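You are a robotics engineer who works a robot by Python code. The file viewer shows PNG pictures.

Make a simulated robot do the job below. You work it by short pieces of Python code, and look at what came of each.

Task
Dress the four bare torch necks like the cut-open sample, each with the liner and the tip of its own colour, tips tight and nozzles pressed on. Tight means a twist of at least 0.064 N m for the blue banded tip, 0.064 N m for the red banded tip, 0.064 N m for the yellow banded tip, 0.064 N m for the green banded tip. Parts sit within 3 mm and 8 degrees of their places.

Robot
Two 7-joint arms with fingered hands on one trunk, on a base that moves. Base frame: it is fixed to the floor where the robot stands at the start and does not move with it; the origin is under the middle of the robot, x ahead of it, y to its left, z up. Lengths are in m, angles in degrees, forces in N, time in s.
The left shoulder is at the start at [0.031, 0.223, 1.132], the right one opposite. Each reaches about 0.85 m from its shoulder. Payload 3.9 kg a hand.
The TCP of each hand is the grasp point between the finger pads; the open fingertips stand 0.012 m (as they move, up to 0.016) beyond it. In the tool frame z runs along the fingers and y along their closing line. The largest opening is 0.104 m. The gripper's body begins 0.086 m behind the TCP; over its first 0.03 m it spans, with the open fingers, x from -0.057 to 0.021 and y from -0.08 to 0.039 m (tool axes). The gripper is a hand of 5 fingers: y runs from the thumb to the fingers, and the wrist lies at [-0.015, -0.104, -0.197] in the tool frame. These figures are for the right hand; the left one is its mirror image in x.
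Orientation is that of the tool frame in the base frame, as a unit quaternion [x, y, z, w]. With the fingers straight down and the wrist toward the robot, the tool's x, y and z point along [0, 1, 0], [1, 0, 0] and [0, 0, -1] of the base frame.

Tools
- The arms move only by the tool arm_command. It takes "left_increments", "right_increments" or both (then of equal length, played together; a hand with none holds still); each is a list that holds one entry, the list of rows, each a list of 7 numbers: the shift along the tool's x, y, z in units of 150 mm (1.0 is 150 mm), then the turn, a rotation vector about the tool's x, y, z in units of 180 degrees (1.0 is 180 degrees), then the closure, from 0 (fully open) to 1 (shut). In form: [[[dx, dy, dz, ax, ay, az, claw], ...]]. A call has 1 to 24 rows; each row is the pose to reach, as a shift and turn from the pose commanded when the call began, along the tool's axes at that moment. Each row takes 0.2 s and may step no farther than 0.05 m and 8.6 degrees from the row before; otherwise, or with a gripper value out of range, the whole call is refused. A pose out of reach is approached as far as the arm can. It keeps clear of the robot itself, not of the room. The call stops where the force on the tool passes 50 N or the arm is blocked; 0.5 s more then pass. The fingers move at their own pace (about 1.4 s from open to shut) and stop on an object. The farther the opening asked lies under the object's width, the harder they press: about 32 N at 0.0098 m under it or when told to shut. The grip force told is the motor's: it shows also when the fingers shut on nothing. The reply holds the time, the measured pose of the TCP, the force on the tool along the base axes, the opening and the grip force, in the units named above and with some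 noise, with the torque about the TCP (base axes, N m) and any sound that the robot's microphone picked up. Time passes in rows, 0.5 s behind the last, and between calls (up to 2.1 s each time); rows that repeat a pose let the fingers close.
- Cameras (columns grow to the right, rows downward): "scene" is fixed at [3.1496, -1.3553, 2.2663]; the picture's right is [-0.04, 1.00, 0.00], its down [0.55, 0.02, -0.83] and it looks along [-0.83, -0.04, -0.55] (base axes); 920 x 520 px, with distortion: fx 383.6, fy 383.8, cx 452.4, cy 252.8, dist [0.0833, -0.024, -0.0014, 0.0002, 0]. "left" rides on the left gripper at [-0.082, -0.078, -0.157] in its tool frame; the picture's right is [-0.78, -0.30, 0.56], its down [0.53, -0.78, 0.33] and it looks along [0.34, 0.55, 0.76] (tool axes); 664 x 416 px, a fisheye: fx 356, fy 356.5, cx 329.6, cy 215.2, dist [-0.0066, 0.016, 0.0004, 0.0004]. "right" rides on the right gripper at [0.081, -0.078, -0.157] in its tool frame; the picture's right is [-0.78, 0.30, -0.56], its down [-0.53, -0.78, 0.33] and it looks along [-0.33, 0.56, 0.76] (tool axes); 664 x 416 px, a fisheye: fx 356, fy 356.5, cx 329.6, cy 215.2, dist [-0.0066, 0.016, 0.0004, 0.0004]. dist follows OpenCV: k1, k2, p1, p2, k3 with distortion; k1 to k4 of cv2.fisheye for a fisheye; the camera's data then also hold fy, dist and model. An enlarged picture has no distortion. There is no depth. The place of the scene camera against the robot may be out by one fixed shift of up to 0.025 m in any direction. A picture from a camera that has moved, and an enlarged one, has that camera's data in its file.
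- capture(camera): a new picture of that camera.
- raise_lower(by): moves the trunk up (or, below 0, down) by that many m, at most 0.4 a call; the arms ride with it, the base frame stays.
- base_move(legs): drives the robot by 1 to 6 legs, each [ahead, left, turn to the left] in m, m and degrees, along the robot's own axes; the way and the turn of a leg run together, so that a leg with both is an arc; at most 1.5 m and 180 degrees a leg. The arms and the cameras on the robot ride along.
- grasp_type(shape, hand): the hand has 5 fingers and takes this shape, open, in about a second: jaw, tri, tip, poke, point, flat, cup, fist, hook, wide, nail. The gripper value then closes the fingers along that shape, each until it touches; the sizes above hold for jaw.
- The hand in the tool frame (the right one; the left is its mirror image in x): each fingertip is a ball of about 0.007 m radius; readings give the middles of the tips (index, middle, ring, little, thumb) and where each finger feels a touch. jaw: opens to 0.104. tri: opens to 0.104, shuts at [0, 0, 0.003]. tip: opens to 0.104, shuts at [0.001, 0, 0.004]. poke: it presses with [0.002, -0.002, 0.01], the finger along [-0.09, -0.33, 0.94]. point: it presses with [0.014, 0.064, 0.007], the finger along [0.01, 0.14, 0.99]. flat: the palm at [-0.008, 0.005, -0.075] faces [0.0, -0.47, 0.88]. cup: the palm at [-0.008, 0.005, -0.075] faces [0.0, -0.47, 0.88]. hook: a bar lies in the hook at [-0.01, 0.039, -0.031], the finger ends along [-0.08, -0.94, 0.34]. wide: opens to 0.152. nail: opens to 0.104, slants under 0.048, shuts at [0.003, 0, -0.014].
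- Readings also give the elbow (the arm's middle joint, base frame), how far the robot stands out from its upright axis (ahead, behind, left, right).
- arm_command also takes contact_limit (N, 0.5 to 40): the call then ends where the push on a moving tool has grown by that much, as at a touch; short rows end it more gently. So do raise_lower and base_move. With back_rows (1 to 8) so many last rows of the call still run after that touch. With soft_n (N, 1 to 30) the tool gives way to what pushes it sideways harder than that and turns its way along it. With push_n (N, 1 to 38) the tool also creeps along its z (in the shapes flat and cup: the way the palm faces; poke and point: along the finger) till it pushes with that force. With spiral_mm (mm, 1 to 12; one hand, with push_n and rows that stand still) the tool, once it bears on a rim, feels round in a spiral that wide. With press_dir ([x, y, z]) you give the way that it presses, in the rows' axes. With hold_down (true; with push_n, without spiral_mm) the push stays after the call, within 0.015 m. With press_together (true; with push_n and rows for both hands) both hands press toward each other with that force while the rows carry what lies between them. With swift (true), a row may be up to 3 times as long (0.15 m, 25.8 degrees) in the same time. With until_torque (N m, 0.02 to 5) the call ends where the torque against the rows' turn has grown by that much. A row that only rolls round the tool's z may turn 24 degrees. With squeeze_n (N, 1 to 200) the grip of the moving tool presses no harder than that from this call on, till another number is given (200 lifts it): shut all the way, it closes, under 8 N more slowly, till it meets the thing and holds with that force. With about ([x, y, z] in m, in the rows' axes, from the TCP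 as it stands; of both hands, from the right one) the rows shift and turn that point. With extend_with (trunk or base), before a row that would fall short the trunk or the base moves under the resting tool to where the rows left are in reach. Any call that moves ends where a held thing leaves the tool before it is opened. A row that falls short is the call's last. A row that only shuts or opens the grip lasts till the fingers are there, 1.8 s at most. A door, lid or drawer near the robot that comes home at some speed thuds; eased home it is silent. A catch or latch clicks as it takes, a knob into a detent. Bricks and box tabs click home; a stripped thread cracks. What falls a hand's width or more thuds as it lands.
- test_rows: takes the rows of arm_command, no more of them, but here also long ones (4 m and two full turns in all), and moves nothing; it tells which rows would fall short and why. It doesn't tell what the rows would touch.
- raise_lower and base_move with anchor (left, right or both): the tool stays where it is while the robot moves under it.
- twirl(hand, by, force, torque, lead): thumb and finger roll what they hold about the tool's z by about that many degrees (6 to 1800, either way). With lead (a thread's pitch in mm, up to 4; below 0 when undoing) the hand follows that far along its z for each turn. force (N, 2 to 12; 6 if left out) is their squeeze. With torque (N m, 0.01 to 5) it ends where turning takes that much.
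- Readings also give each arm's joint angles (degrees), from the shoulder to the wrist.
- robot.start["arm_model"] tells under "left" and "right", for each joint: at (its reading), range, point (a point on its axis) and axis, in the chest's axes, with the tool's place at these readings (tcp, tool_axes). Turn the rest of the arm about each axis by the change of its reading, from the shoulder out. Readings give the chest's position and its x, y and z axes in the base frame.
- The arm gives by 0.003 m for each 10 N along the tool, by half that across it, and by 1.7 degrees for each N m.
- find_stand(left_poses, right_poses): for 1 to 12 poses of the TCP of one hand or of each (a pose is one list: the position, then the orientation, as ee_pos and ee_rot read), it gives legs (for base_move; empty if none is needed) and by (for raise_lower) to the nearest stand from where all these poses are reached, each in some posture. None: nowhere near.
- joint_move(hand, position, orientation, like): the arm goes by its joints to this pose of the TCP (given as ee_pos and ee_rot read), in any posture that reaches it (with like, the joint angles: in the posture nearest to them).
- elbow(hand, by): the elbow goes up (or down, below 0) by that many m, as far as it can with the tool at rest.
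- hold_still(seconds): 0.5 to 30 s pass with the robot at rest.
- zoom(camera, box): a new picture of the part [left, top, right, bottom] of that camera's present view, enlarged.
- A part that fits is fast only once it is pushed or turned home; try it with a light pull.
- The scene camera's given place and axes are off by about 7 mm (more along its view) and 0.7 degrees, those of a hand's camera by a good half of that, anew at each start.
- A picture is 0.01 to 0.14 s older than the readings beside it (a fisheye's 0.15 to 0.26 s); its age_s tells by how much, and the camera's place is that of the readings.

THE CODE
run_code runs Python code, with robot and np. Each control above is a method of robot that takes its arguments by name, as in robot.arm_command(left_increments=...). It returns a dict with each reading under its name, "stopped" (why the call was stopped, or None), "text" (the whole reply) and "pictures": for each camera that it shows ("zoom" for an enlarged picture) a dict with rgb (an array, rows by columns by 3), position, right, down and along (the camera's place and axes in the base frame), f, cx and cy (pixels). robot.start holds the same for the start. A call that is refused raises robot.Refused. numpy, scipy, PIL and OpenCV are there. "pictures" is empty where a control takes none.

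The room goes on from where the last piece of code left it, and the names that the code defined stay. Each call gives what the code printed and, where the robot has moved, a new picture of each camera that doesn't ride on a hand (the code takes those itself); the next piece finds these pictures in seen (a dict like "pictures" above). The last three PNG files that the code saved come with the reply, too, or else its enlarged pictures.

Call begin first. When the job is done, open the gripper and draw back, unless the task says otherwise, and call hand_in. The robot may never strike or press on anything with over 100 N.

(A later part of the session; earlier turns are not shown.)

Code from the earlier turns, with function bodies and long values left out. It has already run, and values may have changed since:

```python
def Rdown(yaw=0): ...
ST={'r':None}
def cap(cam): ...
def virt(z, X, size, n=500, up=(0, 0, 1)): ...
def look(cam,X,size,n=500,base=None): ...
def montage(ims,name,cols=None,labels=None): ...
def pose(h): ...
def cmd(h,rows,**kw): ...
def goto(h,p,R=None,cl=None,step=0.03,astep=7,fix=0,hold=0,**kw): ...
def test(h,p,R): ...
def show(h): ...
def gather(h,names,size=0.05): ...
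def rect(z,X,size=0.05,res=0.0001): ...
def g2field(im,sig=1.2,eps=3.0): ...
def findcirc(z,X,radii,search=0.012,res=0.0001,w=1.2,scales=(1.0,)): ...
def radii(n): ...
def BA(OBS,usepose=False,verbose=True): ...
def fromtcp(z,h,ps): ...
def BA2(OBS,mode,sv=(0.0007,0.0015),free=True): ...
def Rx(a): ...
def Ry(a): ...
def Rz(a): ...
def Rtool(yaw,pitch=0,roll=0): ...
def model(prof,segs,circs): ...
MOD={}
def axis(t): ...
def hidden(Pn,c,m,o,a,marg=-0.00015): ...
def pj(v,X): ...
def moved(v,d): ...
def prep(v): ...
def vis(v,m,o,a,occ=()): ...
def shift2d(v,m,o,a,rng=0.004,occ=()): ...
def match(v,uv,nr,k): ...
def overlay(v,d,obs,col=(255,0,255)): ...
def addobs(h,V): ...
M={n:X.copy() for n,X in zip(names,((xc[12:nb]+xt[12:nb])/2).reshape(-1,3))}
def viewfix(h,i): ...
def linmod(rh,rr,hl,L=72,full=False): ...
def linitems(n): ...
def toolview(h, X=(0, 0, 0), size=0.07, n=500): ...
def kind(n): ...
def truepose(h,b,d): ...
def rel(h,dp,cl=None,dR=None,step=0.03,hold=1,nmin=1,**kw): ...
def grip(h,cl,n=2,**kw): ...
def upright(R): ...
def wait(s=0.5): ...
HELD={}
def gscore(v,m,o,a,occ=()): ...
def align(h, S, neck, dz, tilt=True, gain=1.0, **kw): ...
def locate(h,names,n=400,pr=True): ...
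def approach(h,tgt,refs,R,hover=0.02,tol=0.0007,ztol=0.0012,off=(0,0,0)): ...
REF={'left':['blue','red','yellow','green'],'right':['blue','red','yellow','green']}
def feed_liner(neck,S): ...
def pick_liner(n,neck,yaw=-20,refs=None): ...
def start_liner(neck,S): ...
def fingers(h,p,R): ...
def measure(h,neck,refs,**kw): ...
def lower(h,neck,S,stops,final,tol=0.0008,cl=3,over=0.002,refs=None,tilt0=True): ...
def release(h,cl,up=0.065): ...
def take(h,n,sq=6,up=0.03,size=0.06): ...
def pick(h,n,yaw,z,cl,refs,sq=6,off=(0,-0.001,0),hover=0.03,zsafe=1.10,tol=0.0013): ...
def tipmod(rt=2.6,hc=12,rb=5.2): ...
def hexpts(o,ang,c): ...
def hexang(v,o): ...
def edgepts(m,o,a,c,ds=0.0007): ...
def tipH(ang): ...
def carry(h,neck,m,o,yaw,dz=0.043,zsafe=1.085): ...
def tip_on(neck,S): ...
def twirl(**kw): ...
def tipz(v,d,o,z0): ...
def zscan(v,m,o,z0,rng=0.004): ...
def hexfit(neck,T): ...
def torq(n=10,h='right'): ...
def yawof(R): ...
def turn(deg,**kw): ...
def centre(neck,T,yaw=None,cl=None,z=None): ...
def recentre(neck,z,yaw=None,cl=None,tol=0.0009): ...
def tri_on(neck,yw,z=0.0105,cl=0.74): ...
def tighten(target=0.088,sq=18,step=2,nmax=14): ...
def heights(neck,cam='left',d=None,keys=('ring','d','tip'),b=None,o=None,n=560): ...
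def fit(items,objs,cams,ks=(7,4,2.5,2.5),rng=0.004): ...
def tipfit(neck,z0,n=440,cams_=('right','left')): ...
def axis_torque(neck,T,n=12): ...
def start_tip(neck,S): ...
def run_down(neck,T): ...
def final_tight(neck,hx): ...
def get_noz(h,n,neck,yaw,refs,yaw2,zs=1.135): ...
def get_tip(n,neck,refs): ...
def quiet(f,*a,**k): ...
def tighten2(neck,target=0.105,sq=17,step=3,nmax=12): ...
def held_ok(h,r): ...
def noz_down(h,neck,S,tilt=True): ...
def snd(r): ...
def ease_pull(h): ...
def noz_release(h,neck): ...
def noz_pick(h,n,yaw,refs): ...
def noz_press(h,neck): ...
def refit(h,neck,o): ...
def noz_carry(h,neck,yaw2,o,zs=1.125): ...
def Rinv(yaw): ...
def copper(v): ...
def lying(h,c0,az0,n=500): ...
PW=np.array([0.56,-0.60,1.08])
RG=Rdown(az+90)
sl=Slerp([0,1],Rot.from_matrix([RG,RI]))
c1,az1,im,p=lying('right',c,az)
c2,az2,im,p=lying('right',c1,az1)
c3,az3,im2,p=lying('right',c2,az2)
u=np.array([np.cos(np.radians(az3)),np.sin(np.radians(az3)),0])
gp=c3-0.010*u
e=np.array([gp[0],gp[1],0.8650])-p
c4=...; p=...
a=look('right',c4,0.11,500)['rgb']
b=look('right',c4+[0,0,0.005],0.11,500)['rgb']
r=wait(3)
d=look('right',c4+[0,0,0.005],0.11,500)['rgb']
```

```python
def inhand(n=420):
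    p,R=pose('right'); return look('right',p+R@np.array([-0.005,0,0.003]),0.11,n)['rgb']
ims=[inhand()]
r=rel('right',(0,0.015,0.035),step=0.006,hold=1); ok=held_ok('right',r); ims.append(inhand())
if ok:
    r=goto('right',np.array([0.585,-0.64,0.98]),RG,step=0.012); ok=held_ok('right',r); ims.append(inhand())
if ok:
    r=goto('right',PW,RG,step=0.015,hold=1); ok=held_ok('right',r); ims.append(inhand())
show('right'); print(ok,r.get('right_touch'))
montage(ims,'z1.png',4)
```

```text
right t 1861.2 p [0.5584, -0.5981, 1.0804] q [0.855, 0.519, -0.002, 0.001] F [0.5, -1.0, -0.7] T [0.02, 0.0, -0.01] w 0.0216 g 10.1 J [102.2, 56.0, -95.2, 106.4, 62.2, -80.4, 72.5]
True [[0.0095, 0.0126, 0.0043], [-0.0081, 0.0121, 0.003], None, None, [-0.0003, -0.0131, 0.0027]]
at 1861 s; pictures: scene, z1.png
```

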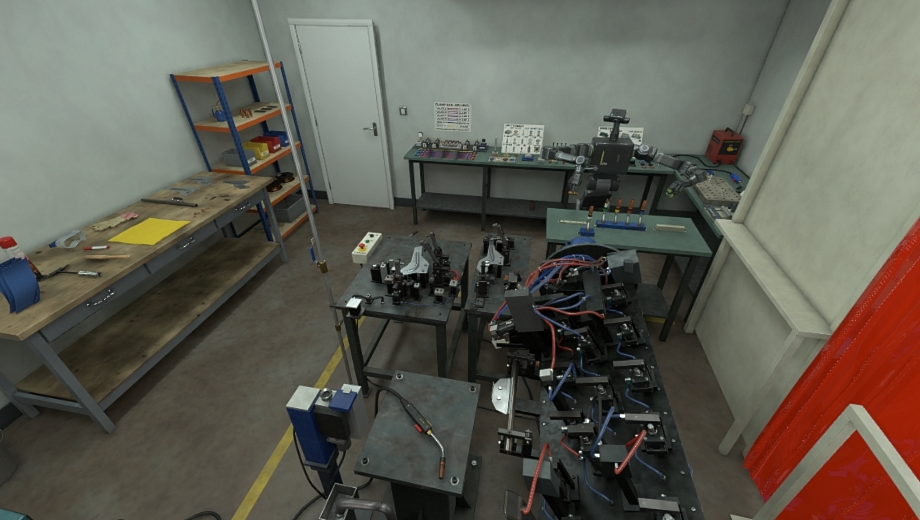

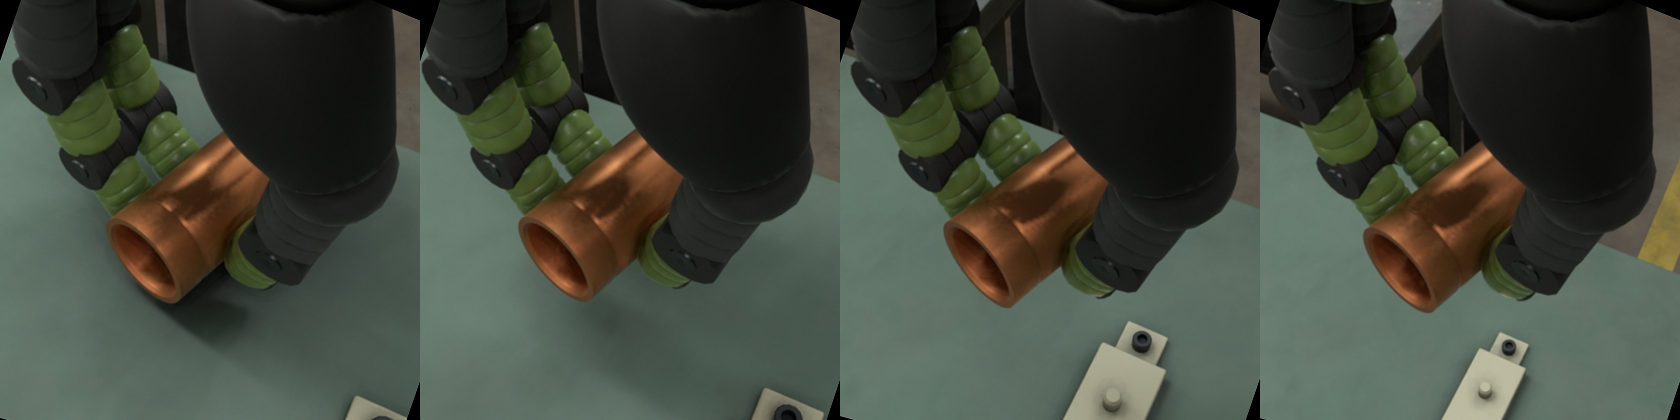

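```python
ims=[]
for s in (0.33,0.66,1.0):
    R_=sl(s).as_matrix(); P_=PW+[0,0,0.02*s]
    t=test('right',P_,R_); print(s,t[:60])
    if 'every row' not in t: break
    r=goto('right',P_,R_,step=0.02,astep=3.5,hold=0); show('right'); ims.append(inhand())
    if not held_ok('right',r): break
print(r.get('right_touch'))
print(test('right',np.array([0.575,-0.43,1.115]),Rinv(10))[:60])
montage(ims,'z1.png',4)
```

```text
0.33 every row is in reach
right fingertips at the last pose, as 
right t 1864.4 p [0.5597, -0.6009, 1.087] q [0.639, 0.707, 0.04, 0.301] F [0.6, 0.7, -1.0] T [0.02, 0.0, 0.0] w 0.0216 g 10.3 J [97.5, 68.2, -101.8, 125.1, 21.8, -58.8, 59.2]
0.66 every row is in reach
right fingertips at the last pose, as 
right t 1867.9 p [0.56, -0.5999, 1.0924] q [0.307, 0.777, 0.073, 0.545] F [-0.1, -0.1, -1.1] T [0.03, 0.01, -0.01] w 0.0216 g 10.3 J [79.7, 80.5, -96.3, 120.8, -43.8, -19.7, 72.1]
1.0 every row is in reach
right fingertips at the last pose, as 
right t 1871.9 p [0.5597, -0.6017, 1.1002] q [-0.094, 0.7, 0.09, 0.703] F [-0.3, 0.6, -1.1] T [0.02, 0.0, 0.01] w 0.0221 g 10.4 J [84.0, 77.1, -102.2, 96.3, -162.9, -43.0, 152.2]
[[0.009, 0.0128, 0.0041], [-0.0088, 0.0125, 0.0027], None, None, [-0.0007, -0.0131, 0.004]]
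every row is in reach
right fingertips at the last pose, as
at 1872 s; pictures: scene, z1.png
```

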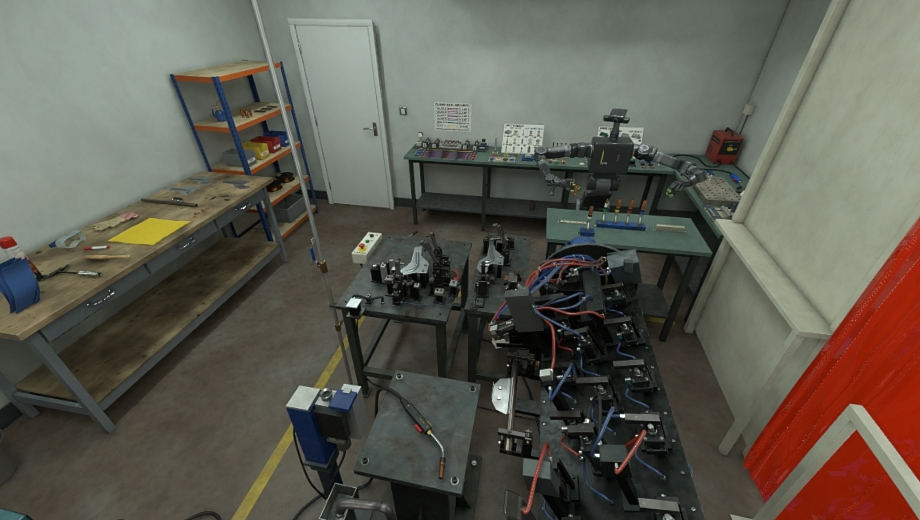

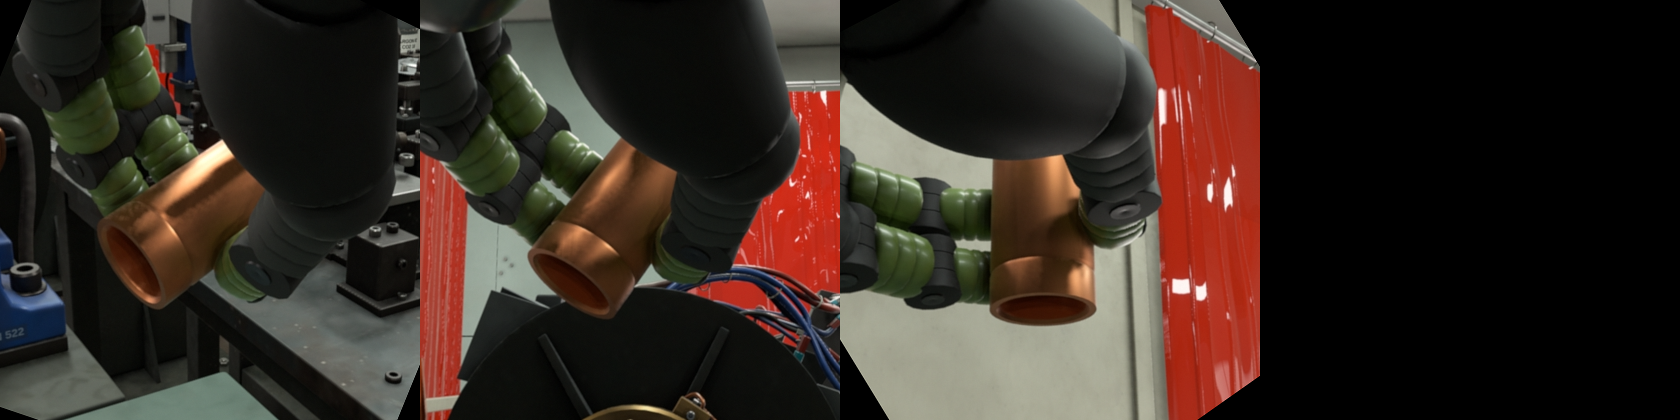

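```python
R_=Rinv(5); P_=M['green']+[0,0,0.085]-R_@np.array([0,0,0.0033])
t=test('right',P_,R_); print(t[:60])
if 'every row' in t:
    r=goto('right',P_,R_,step=0.015,astep=3,hold=2); show('right'); print(held_ok('right',r))
    HELD['right']=dict(m=MOD['noz'],o=np.array([-0.042,0,0.0033]),a=np.array([-1.,0,0]))
    S=measure('right','green',REF,n=520,size=0.15)
    print(HELD['right']['o'],HELD['right']['a'])
    montage(S['ims'],'z1.png',2)
```

```text
every row is in reach
right fingertips at the last pose, as 
right t 1876.1 p [0.5947, -0.3791, 1.1092] q [-0.032, 0.706, 0.031, 0.706] F [0.06, 0.06, -1.11] T [-0.03, -0.01, 0.02] w 0.0221 g 9.3 J [38.2, 42.7, -44.0, 117.9, -134.9, 20.0, 103.2]
True
refs [('r', 'green', 0.75), ('r', 'blue', 0.77), ('r', 'red', 0.77), ('r', 'yellow', 0.78), ('l', 'green', 0.7), ('l', 'blue', 0.85), ('l', 'red', 0.92), ('l', 'yellow', 0.81)] held [0.23, 0.61] | bottom-neck [-1.68  2.08 61.35] tilt [0.07 0.21] | in tool [-43.4  -1.1  -0.1] [-57.3   0.1]
[-0.0434 -0.0011 -0.0001] [-1.      0.0014 -0.0019]
at 1876 s; pictures: scene, z1.png
```

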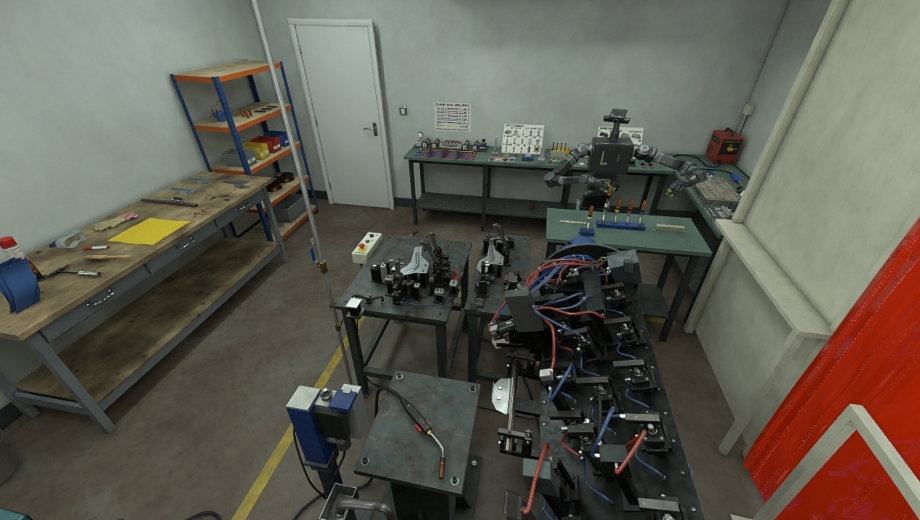

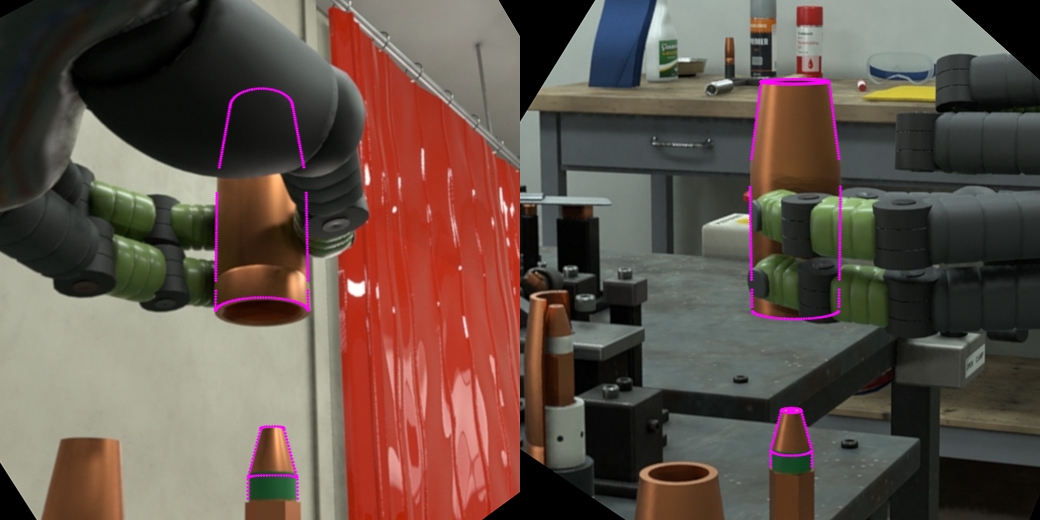

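```python
kw=dict(n=520,size=0.13)
r=align('right',S,'green',0.038,tilt=False); S=measure('right','green',REF,**kw); ims=list(S['ims'])
e=S['bot']-M['green']
if np.hypot(*e[:2])<0.003 and held_ok('right',r):
    r=align('right',S,'green',0.015,tilt=False,gain=0.8,contact_limit=4); S=measure('right','green',REF,**kw); show('right')
    e=S['bot']-M['green']
    if np.hypot(*e[:2])<0.003 and held_ok('right',r):
        r=align('right',S,'green',-0.003,tilt=False,gain=0.8,contact_limit=4); S=measure('right','green',REF,**kw); show('right')
montage(ims+list(S['ims']),'z1.png',4)
```

```text
refs [('r', 'green', 0.62), ('r', 'blue', 0.85), ('r', 'red', 0.68), ('r', 'yellow', 0.75), ('l', 'green', 0.71), ('l', 'blue', 0.85), ('l', 'red', 0.91), ('l', 'yellow', 0.8)] held [0.3, 0.61] | bottom-neck [-0.75  0.01 38.27] tilt [-0.65 -2.54] | in tool [-42.9  -3.5  -0.6] [-57.2  -2.6]
refs [('r', 'green', 0.82), ('r', 'blue', 0.86), ('r', 'red', 0.72), ('r', 'yellow', 0.8), ('l', 'green', 1.0), ('l', 'blue', 0.87), ('l', 'red', 0.88), ('l', 'yellow', 0.82)] held [0.35, 0.72] | bottom-neck [ 0.13 -0.23 14.2 ] tilt [-0.79 -1.07] | in tool [-43.1  -2.5  -0.6] [-57.3  -1.1]
right t 1879.0 p [0.5965, -0.3803, 1.0618] q [-0.032, 0.708, 0.031, 0.705] F [0.1, -0.7, -2.0] T [-0.03, -0.01, -0.01] w 0.0204 g 10.1 J [34.1, 42.7, -46.6, 114.2, -134.5, 13.0, 98.3]
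refs [('r', 'green', 0.83), ('r', 'blue', 0.74), ('r', 'red', 0.61), ('r', 'yellow', 0.49), ('l', 'green', 0.95), ('l', 'blue', 0.89), ('l', 'red', 0.89), ('l', 'yellow', 0.84)] held [0.31, 0.71] | bottom-neck [ 1.14  0.03 -2.15] tilt [-0.81 -0.79] | in tool [-43.3  -2.    0.1] [-57.3  -0.9]
right t 1880.4 p [0.598, -0.3801, 1.0462] q [-0.032, 0.707, 0.031, 0.705] F [0.3, -0.7, -0.3] T [0.01, 0.0, 0.02] w 0.0204 g 9.9 J [33.2, 42.7, -48.0, 112.5, -134.1, 10.4, 96.6]
at 1880 s; pictures: scene
```

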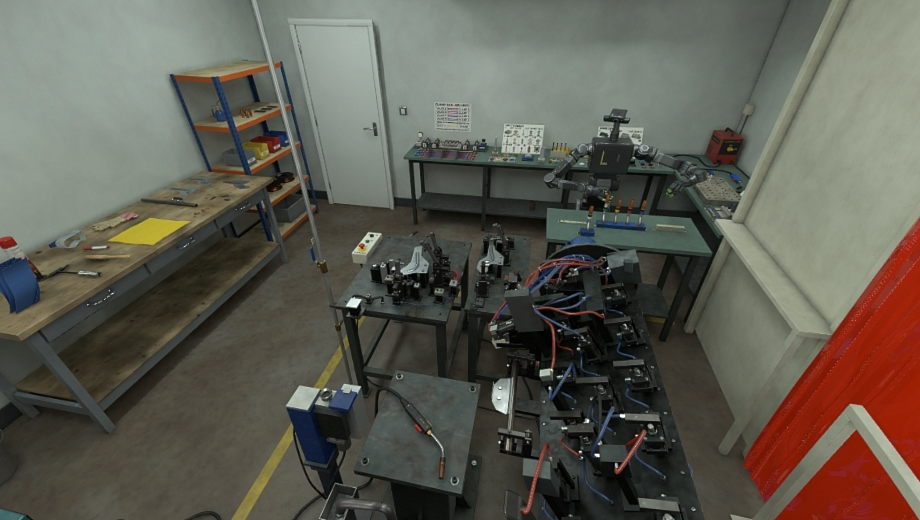

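```python
montage(list(S['ims']),'z2.png',2)
print(test('right',pose('right')[0]+[0,0,-0.03],pose('right')[1])[:200])
print(ST['r'].get('right_elbow'))
```

```text
every row is in reach
right fingertips at the last pose, as now bent (base frame): [[0.599, -0.365, 1.007], [0.598, -0.364, 1.024], [0.532, -0.391, 1.04], [0.527, -0.393, 1.052], [0.601, -0.4, 1.016]]
[0.1763, -0.6992, 1.0206]
at 1880 s; pictures: scene, z2.png
```

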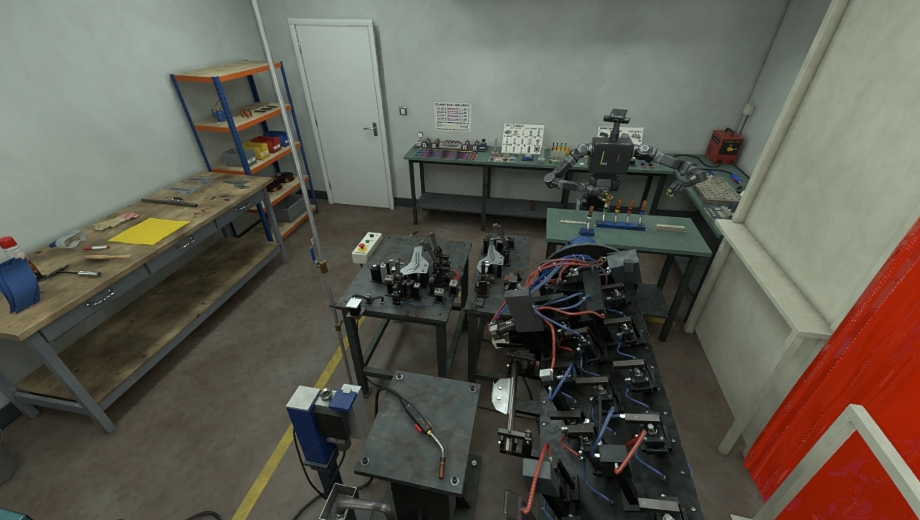

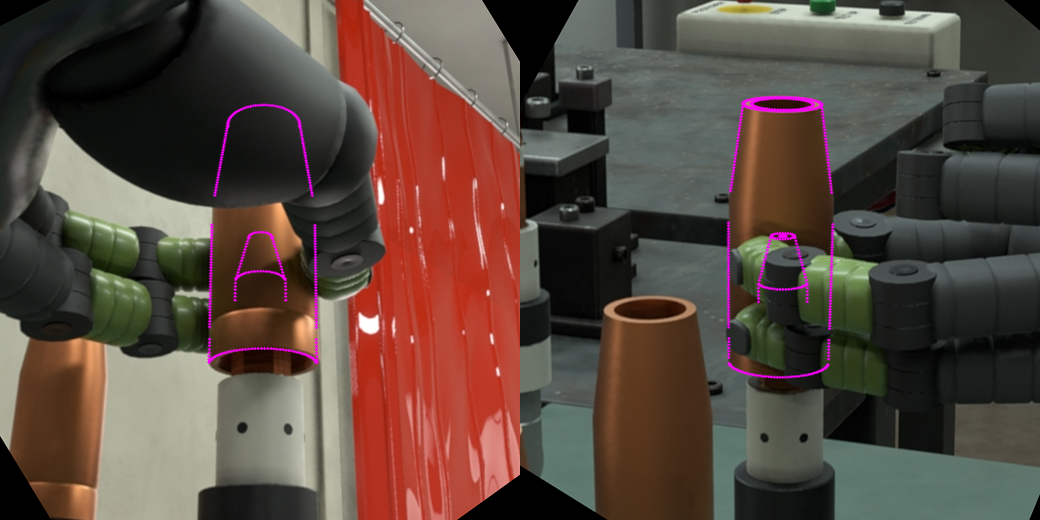

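```python
e=S['bot']-M['green']
r=rel('right',[-e[0]*0.8,-e[1]*0.8,-0.0005],hold=1); S=measure('right','green',REF,**kw)
e=S['bot']-M['green']
r=rel('right',[-e[0]*0.5,-e[1]*0.5,-0.015-e[2]],step=0.003,contact_limit=3,hold=2); show('right'); print(r['stopped']); S=measure('right','green',REF,**kw)
ims=list(S['ims'])
if not r['stopped']:
    e=S['bot']-M['green']
    r=rel('right',[-e[0]*0.5,-e[1]*0.5,-0.030-e[2]],step=0.002,contact_limit=3,hold=2); show('right'); print(r['stopped'],snd(r)); S=measure('right','green',REF,**kw)
montage(ims+list(S['ims']),'z3.png',4)
```

```text
refs [('r', 'green', 0.89), ('r', 'blue', 0.79), ('r', 'red', 0.65), ('r', 'yellow', 0.68), ('l', 'green', 1.0), ('l', 'blue', 0.87), ('l', 'red', 0.9), ('l', 'yellow', 0.83)] held [0.21, 0.76] | bottom-neck [ 0.14 -1.18 -1.96] tilt [-0.95 -0.14] | in tool [-42.9  -2.1  -0.8] [-57.3  -0.2]
right t 1882.5 p [0.5964, -0.3798, 1.0313] q [-0.033, 0.707, 0.031, 0.706] F [-0.13, 0.4, 0.0] T [0.01, -0.03, 0.01] w 0.0203 g 9.9 J [32.3, 42.4, -49.0, 111.2, -134.0, 8.4, 95.2]
None
refs [('r', 'green', 0.44), ('r', 'blue', 0.8), ('r', 'red', 0.68), ('r', 'yellow', 0.49), ('l', 'green', 1.0), ('l', 'blue', 0.88), ('l', 'red', 0.9), ('l', 'yellow', 0.83)] held [0.16, 0.76] | bottom-neck [  0.13  -0.15 -15.22] tilt [-0.44  0.83] | in tool [-43.6  -1.4  -0.4] [-57.3   0.8]
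STOPPED right stopped in row 4 (right hand): the force on the tool changed by as much as was asked; the commanded pose now lies on the row's line, as far along as the tool got
right t 1883.8 p [0.5964, -0.379, 1.0297] q [-0.033, 0.707, 0.031, 0.706] F [-0.1, 1.4, -0.1] T [0.04, -0.01, 0.0] w 0.0201 g 10.1 J [32.1, 42.4, -49.2, 111.1, -133.7, 8.1, 94.7]
stopped in row 4 (right hand): the force on the tool changed by as much as was asked; the commanded pose now lies on the row's line, as far along as the tool got []
refs [('r', 'green', 0.6), ('r', 'blue', 0.8), ('r', 'red', 0.7), ('r', 'yellow', 0.56), ('l', 'green', 1.0), ('l', 'blue', 0.88), ('l', 'red', 0.92), ('l', 'yellow', 0.82)] held [0.25, 0.82] | bottom-neck [  0.14  -0.29 -17.06] tilt [-1.06  2.74] | in tool [-44.2   0.3  -0.4] [-57.2   2.6]
at 1884 s; pictures: scene
```

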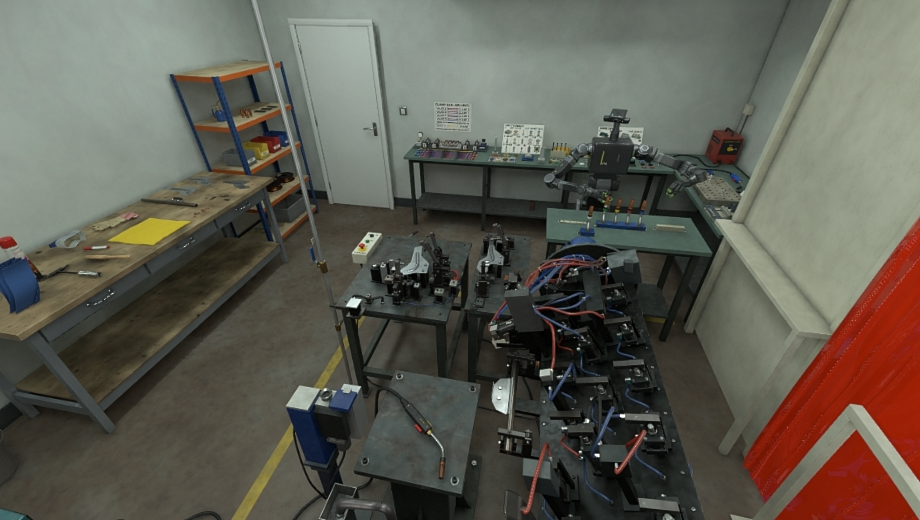

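```python
a=list(S['ims'])
r=grip('right',0.62,4); show('right'); print(r.get('right_touch'))
b=[look('right',M['green']+[0,0,0.015],0.13,520)['rgb'],look('left',M['green']+[0,0,0.015],0.13,520)['rgb']]
montage(a+b,'z1.png',2)
```

```text
right t 1886.0 p [0.5953, -0.3812, 1.0305] q [-0.033, 0.707, 0.031, 0.705] F [-0.09, 0.31, 0.14] T [-0.02, 0.03, 0.03] w 0.0394 g 0.1 J [32.1, 42.5, -49.2, 111.1, -133.7, 8.0, 94.7]
None
at 1886 s; pictures: scene, z1.png
```

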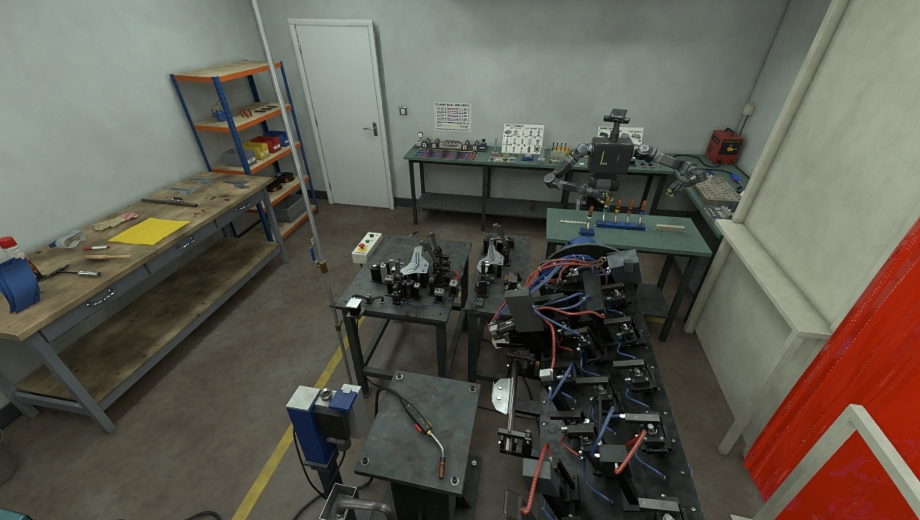

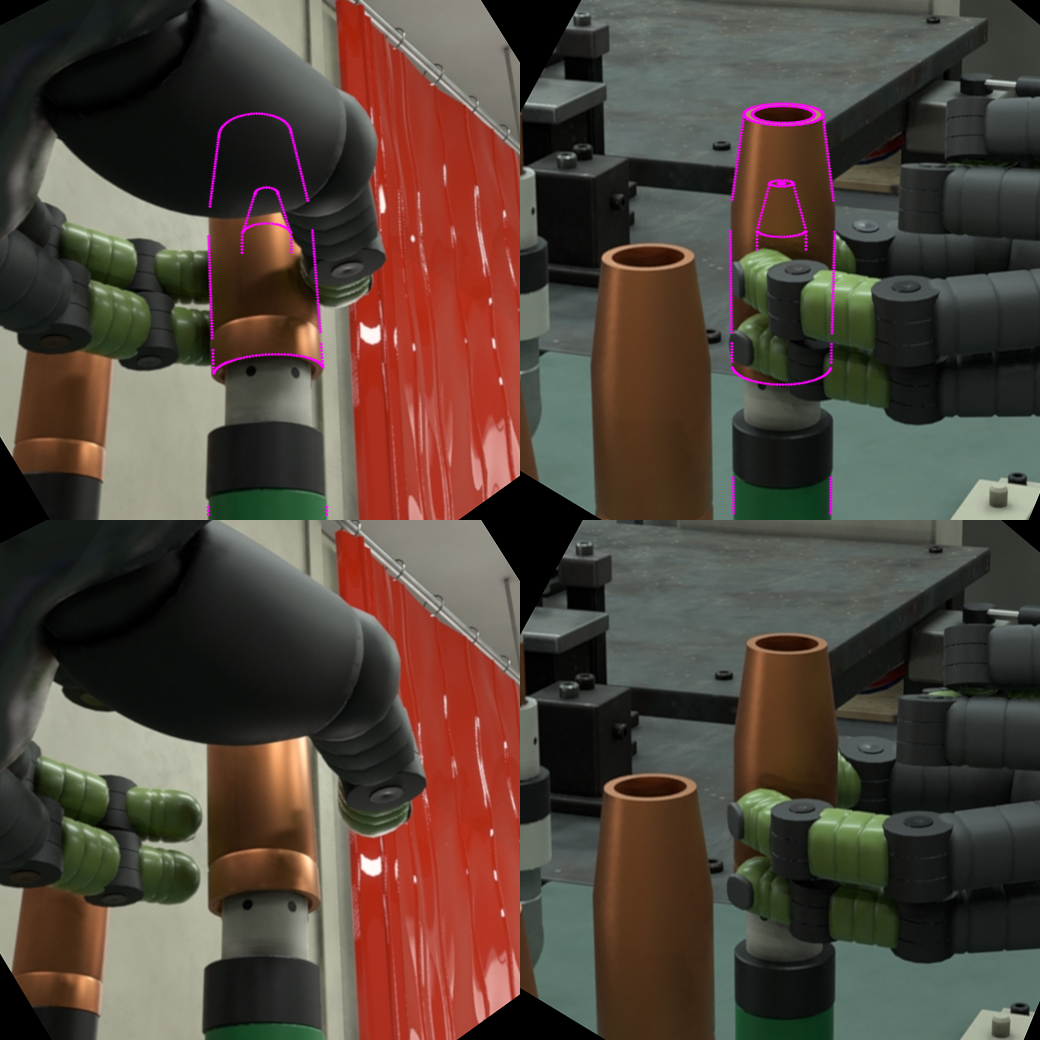

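```python
r=grip('right',0.56,2)
p,R=pose('right')
r=rel('right',-0.055*R[:,2],step=0.005,contact_limit=2.5); show('right'); print(r['stopped'])
if not r['stopped']:
    r=rel('right',(0,0,0.08),step=0.015,contact_limit=4); show('right')
    t=test('right',PW+[0,0,0.02],Rinv(15)); print(t[:40])
    r=goto('right',PW+[0,0,0.02],Rinv(15),step=0.02,astep=4); show('right')
    for s in (0.66,0.33,0.0):
        R_=sl(s).as_matrix()
        t=test('right',PW+[0,0,0.02],R_); print(s,t[:40])
        if 'every row' not in t: break
        r=goto('right',PW+[0,0,0.02],R_,step=0.02,astep=4,hold=1); show('right')
        if r['stopped']: print(r['stopped']); break
    print(test('right',M['green']+[0,0,0.11],Rdown(25))[:300])
montage([look('left',M['green']+[0,0,0.015],0.13,520)['rgb']],'z1.png',1)
```

```text
right t 1890.0 p [0.5402, -0.3853, 1.0299] q [-0.033, 0.707, 0.031, 0.705] F [-1.2, 0.7, 0.9] T [0.03, -0.03, -0.01] w 0.0444 g 0.0 J [19.0, 44.8, -39.8, 121.8, -137.1, 11.5, 93.8]
None
right t 1893.9 p [0.5396, -0.3853, 1.109] q [-0.033, 0.707, 0.031, 0.705] F [0.8, 0.1, -0.9] T [0.01, 0.0, 0.02] w 0.0444 g 0.0 J [25.4, 44.0, -33.6, 129.0, -136.3, 24.8, 101.3]
every row is in reach
right fingertips a
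right t 1896.7 p [0.5586, -0.6022, 1.1008] q [-0.088, 0.702, 0.093, 0.701] F [0.1, 0.1, -0.3] T [-0.02, 0.03, 0.03] w 0.0446 g 0.0 J [90.3, 77.0, -109.3, 96.6, -160.0, -43.3, 150.7]
0.66 every row is in reach
right fingertips a
right t 1899.8 p [0.5621, -0.5983, 1.0988] q [0.303, 0.774, 0.072, 0.551] F [-0.2, 0.2, 0.2] T [0.01, 0.0, 0.01] w 0.0446 g 0.0 J [82.3, 80.5, -97.7, 121.1, -42.2, -19.2, 70.6]
0.33 every row is in reach
right fingertips a
right t 1902.8 p [0.5602, -0.6005, 1.0994] q [0.634, 0.711, 0.04, 0.301] F [-1.0, 0.4, -0.4] T [-0.04, -0.02, 0.02] w 0.0446 g 0.1 J [98.8, 68.7, -100.9, 125.1, 24.9, -58.5, 56.5]
0.0 every row is in reach
right fingertips a
right t 1906.1 p [0.5593, -0.5986, 1.1002] q [0.857, 0.515, 0.001, -0.001] F [-0.4, 0.2, 0.7] T [0.01, -0.02, 0.01] w 0.0446 g 0.1 J [105.6, 55.5, -96.6, 105.3, 64.9, -80.6, 71.8]
every row is in reach
right fingertips at the last pose, as now bent (base frame): [[0.621, -0.36, 1.132], [0.628, -0.376, 1.132], [0.602, -0.407, 1.191], [0.604, -0.418, 1.198], [0.57, -0.394, 1.133]]
at 1906 s; pictures: scene, z1.png
```

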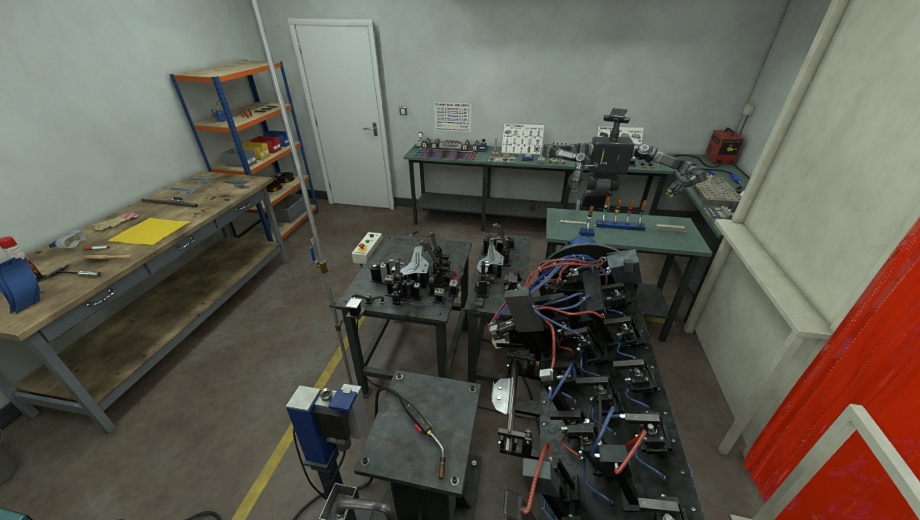

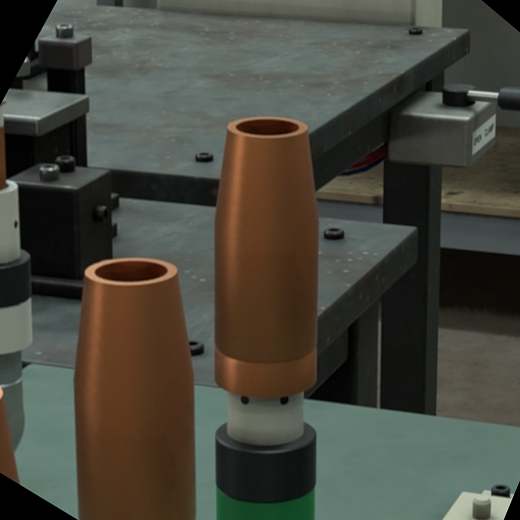

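```python
R_=Rdown(25)
r=goto('right',np.array([0.57,-0.50,1.13]),Rdown(0),cl=0.58,step=0.02,astep=5)
r=goto('right',M['green']+[0,0,0.085],R_,cl=0.58,step=0.015,astep=5,hold=2); show('right')
print(list(REF))
o=locate('right',REF) if False else None
montage([cap('right')['rgb'],look('left',M['green']+[0,0,0.04],0.15,416)['rgb']],'z1.png',2)
```

```text
right t 1910.4 p [0.5942, -0.3786, 1.1096] q [0.54, 0.841, -0.003, 0.002] F [-0.18, 0.24, -0.1] T [-0.01, 0.0, -0.03] w 0.0436 g 0.0 J [101.6, 33.9, -90.1, 96.2, 79.6, -63.5, 34.3]
['left', 'right']
at 1910 s; pictures: scene, z1.png
```

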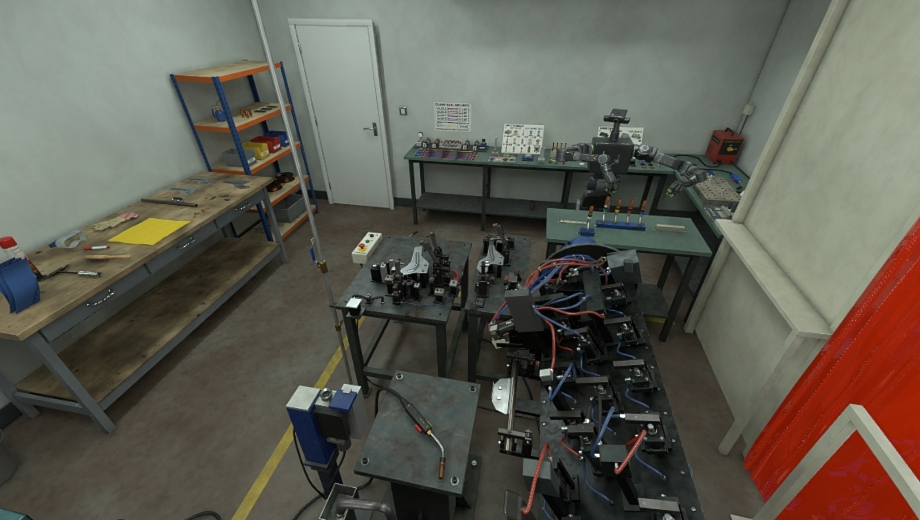

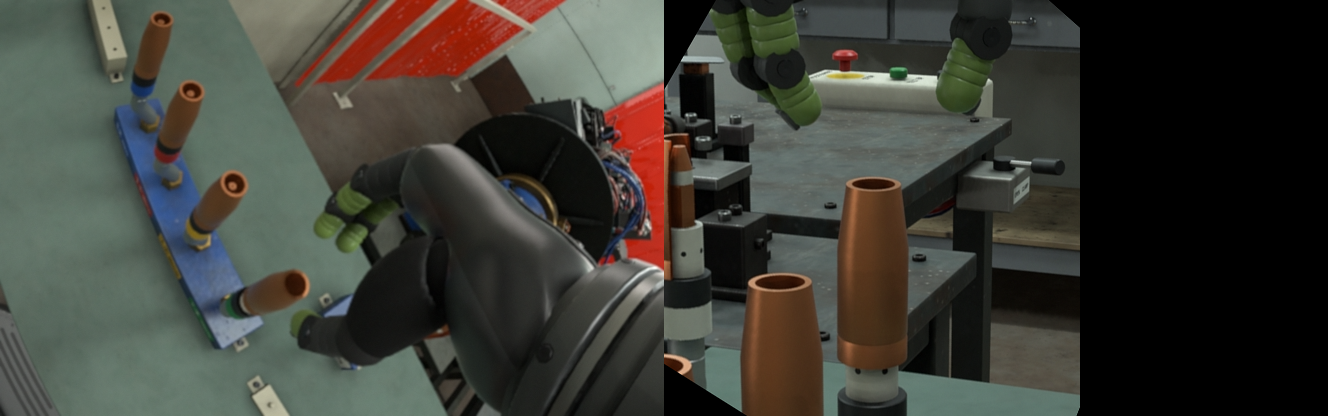

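```python
top=M['green']+[0,0,0.0485]
def seeN():
    p,R=pose('right'); HELD['right']=dict(m=MOD['noz'],o=R.T@(top-p),a=R.T@np.array([0,0,1.]))
    return measure('right','green',REF,n=480,size=0.13)
S=seeN(); ims=list(S['ims'])
tg=np.array([*(S['o']-S['a']*0.04)[:2],S['o'][2]-0.038])-R_@np.array([0,0.0005,0])
e=tg-S['p']; print(e)
r=rel('right',[e[0],e[1],-0.04],step=0.008,contact_limit=3,hold=1); S=seeN()
tg=np.array([*(S['o']-S['a']*0.04)[:2],S['o'][2]-0.038])-R_@np.array([0,0.0005,0])
e=tg-S['p']; print(e)
if np.hypot(*e[:2])<0.004 and not r['stopped']:
    r=rel('right',e*[0.8,0.8,1],step=0.006,contact_limit=3,hold=2); S=seeN(); show('right'); print(r['stopped'],r.get('right_touch'))
    tg=np.array([*(S['o']-S['a']*0.04)[:2],S['o'][2]-0.038])-R_@np.array([0,0.0005,0])
    e=tg-S['p']; print(e)
montage(ims+list(S['ims']),'z1.png',4)
```

```text
refs [('r', 'green', 0.86), ('r', 'blue', 0.87), ('r', 'red', 0.83), ('r', 'yellow', 0.64), ('l', 'green', 0.95), ('l', 'blue', 0.89), ('l', 'red', 0.92), ('l', 'yellow', 0.78)] held [0.81, 0.7] | bottom-neck [ -0.21   0.16 -16.96] tilt [-0.88  1.82] | in tool [ 0.5  0.5 34.8] [ 1.8 -0. ]
[ 0.0005 -0.0009 -0.0728]
refs [('r', 'green', 0.88), ('r', 'blue', 0.92), ('r', 'red', 0.84), ('r', 'yellow', 0.72), ('l', 'green', 1.0), ('l', 'blue', 0.86), ('l', 'red', 0.92), ('l', 'yellow', 0.78)] held [0.89, 0.73] | bottom-neck [ -0.22   0.21 -17.  ] tilt [-0.93  1.9 ] | in tool [ 2.2 -1.1  0.3] [ 1.9 -0.1]
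[-0.0017 -0.     -0.0384]
refs [('r', 'green', 0.97), ('r', 'red', 0.8), ('r', 'yellow', 0.74), ('l', 'green', 1.0), ('l', 'blue', 0.86), ('l', 'red', 0.9), ('l', 'yellow', 0.79)] held [0.62, 0.7] | bottom-neck [ -0.18   0.08 -17.05] tilt [-0.94  1.98] | in tool [  0.6   1.1 -41.6] [ 2. -0.]
right t 1914.5 p [0.5937, -0.3783, 1.0323] q [0.54, 0.841, -0.003, 0.002] F [0.17, -0.14, 0.01] T [0.01, -0.01, -0.03] w 0.0436 g 0.2 J [94.5, 34.8, -94.1, 98.5, 70.8, -57.0, 38.2]
None None
[ 0.0009 -0.0005  0.0036]
at 1915 s; pictures: scene, z1.png
```

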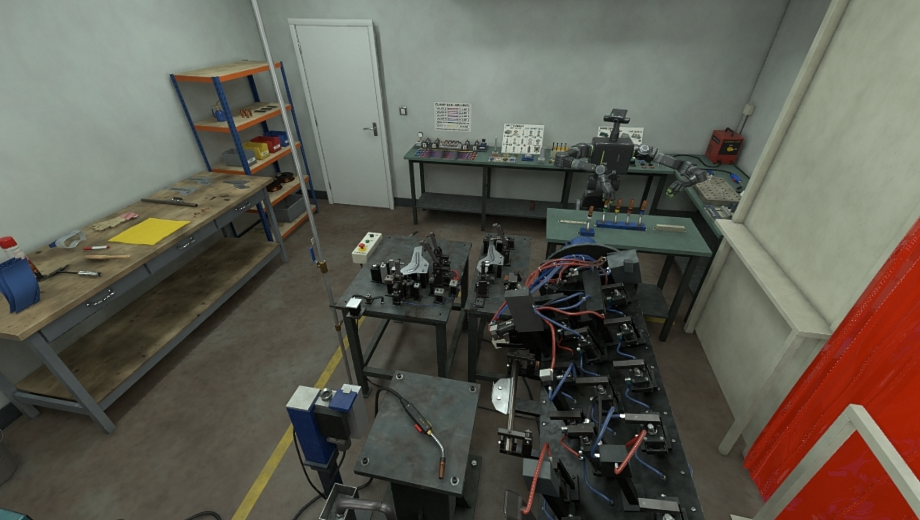

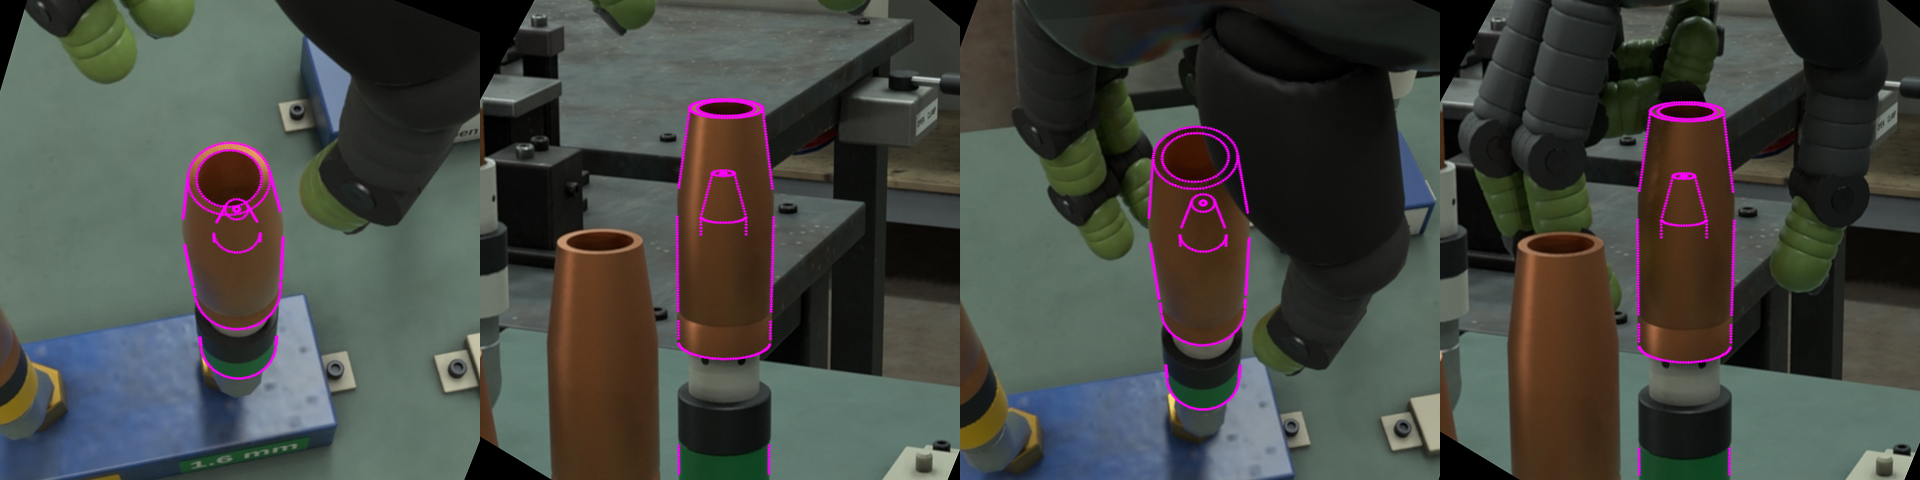

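```python
e=M['green']-R_@np.array([0,0.0005,0])-S['p']; print(e)
r=rel('right',[e[0]*0.8,e[1]*0.8,0.0015],hold=2)
r=grip('right',0.70,2,squeeze_n=10); r=grip('right',1.0,5,squeeze_n=10); show('right'); print(r.get('right_touch'))
S=seeN()
if held_ok('right',r):
    S,heard=noz_press('right','green'); print(heard)
montage(list(S['ims']),'z1.png',2)
```

```text
[ 0.0015 -0.0015 -0.0073]
right t 1918.1 p [0.5948, -0.3811, 1.0334] q [0.54, 0.842, -0.003, 0.002] F [0.31, 0.28, 0.0] T [0.01, -0.02, 0.02] w 0.0197 g 7.6 J [96.6, 34.8, -95.7, 98.2, 72.4, -56.2, 37.9]
[[0.0053, 0.0128, 0.0021], [-0.0065, 0.0115, 0.0045], None, None, [0.0001, -0.0113, 0.0043]]
refs [('r', 'green', 0.97), ('r', 'red', 0.82), ('r', 'yellow', 0.82), ('l', 'green', 1.0), ('l', 'blue', 0.89), ('l', 'red', 0.89), ('l', 'yellow', 0.78)] held [0.59, 0.73] | bottom-neck [ -0.21   0.25 -16.9 ] tilt [-1.04  1.77] | in tool [  2.6   0.3 -41.7] [ 1.8 -0.2]
[(5.4, []), (7.7, []), (9.5, []), (11.8, []), (13.4, []), (12.1, []), (10.8, ['heard: snap']), (13.1, [])] [-2.36, -2.73, 13.1]
refs [('r', 'green', 0.99), ('r', 'red', 0.83), ('r', 'yellow', 0.84), ('l', 'green', 1.0), ('l', 'blue', 0.86), ('l', 'red', 0.92), ('l', 'yellow', 0.81)] held [0.59, 0.75] | bottom-neck [ -0.21   0.28 -31.4 ] tilt [0.38 0.39] | in tool [  0.9   0.4 -44. ] [-0.1  1. ]
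True
at 1934 s; pictures: scene, z1.png
```

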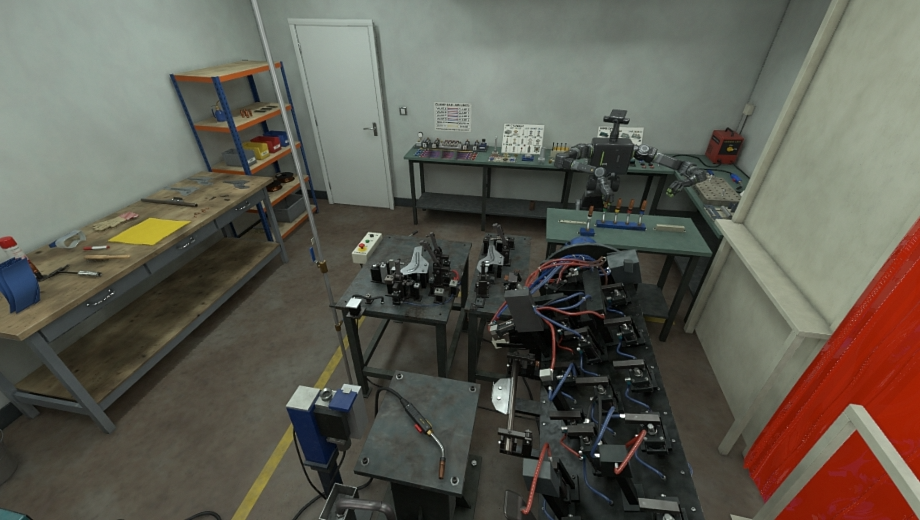

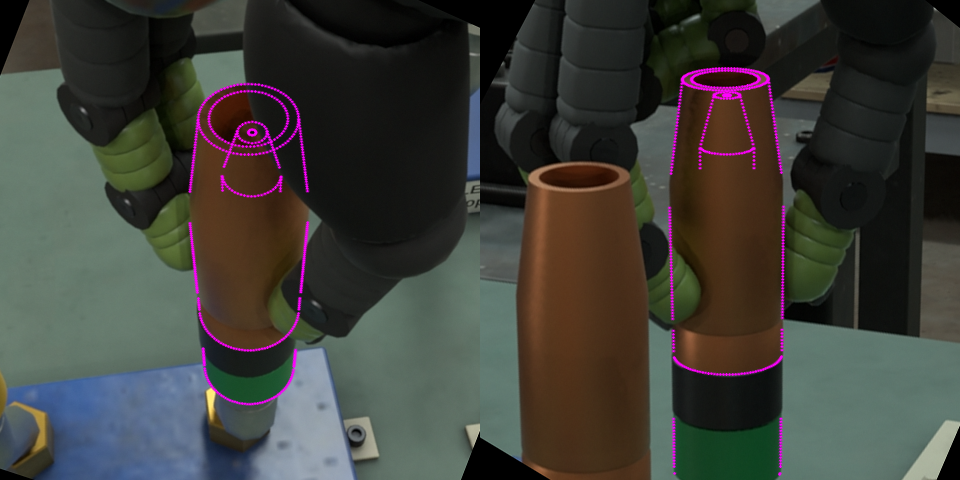

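```python
im=noz_release('right','green'); show('right')
montage([im,cap('right')['rgb']],'z1.png',2)
```

```text
light pull [-1.78, -0.58, -3.79] [0.5972, -0.3814, 1.0194] []
green 0.74 {'ring': (-31.8, 0.71), 'noz': (34.6, 0.8)}
right t 1949.2 p [0.5967, -0.3791, 1.0952] q [0.54, 0.841, -0.002, 0.003] F [0.3, -0.6, -0.2] T [0.0, 0.0, -0.02] w 0.0426 g 0.0 J [101.0, 34.3, -91.2, 96.5, 78.8, -62.1, 34.5]
at 1949 s; pictures: scene, z1.png
```

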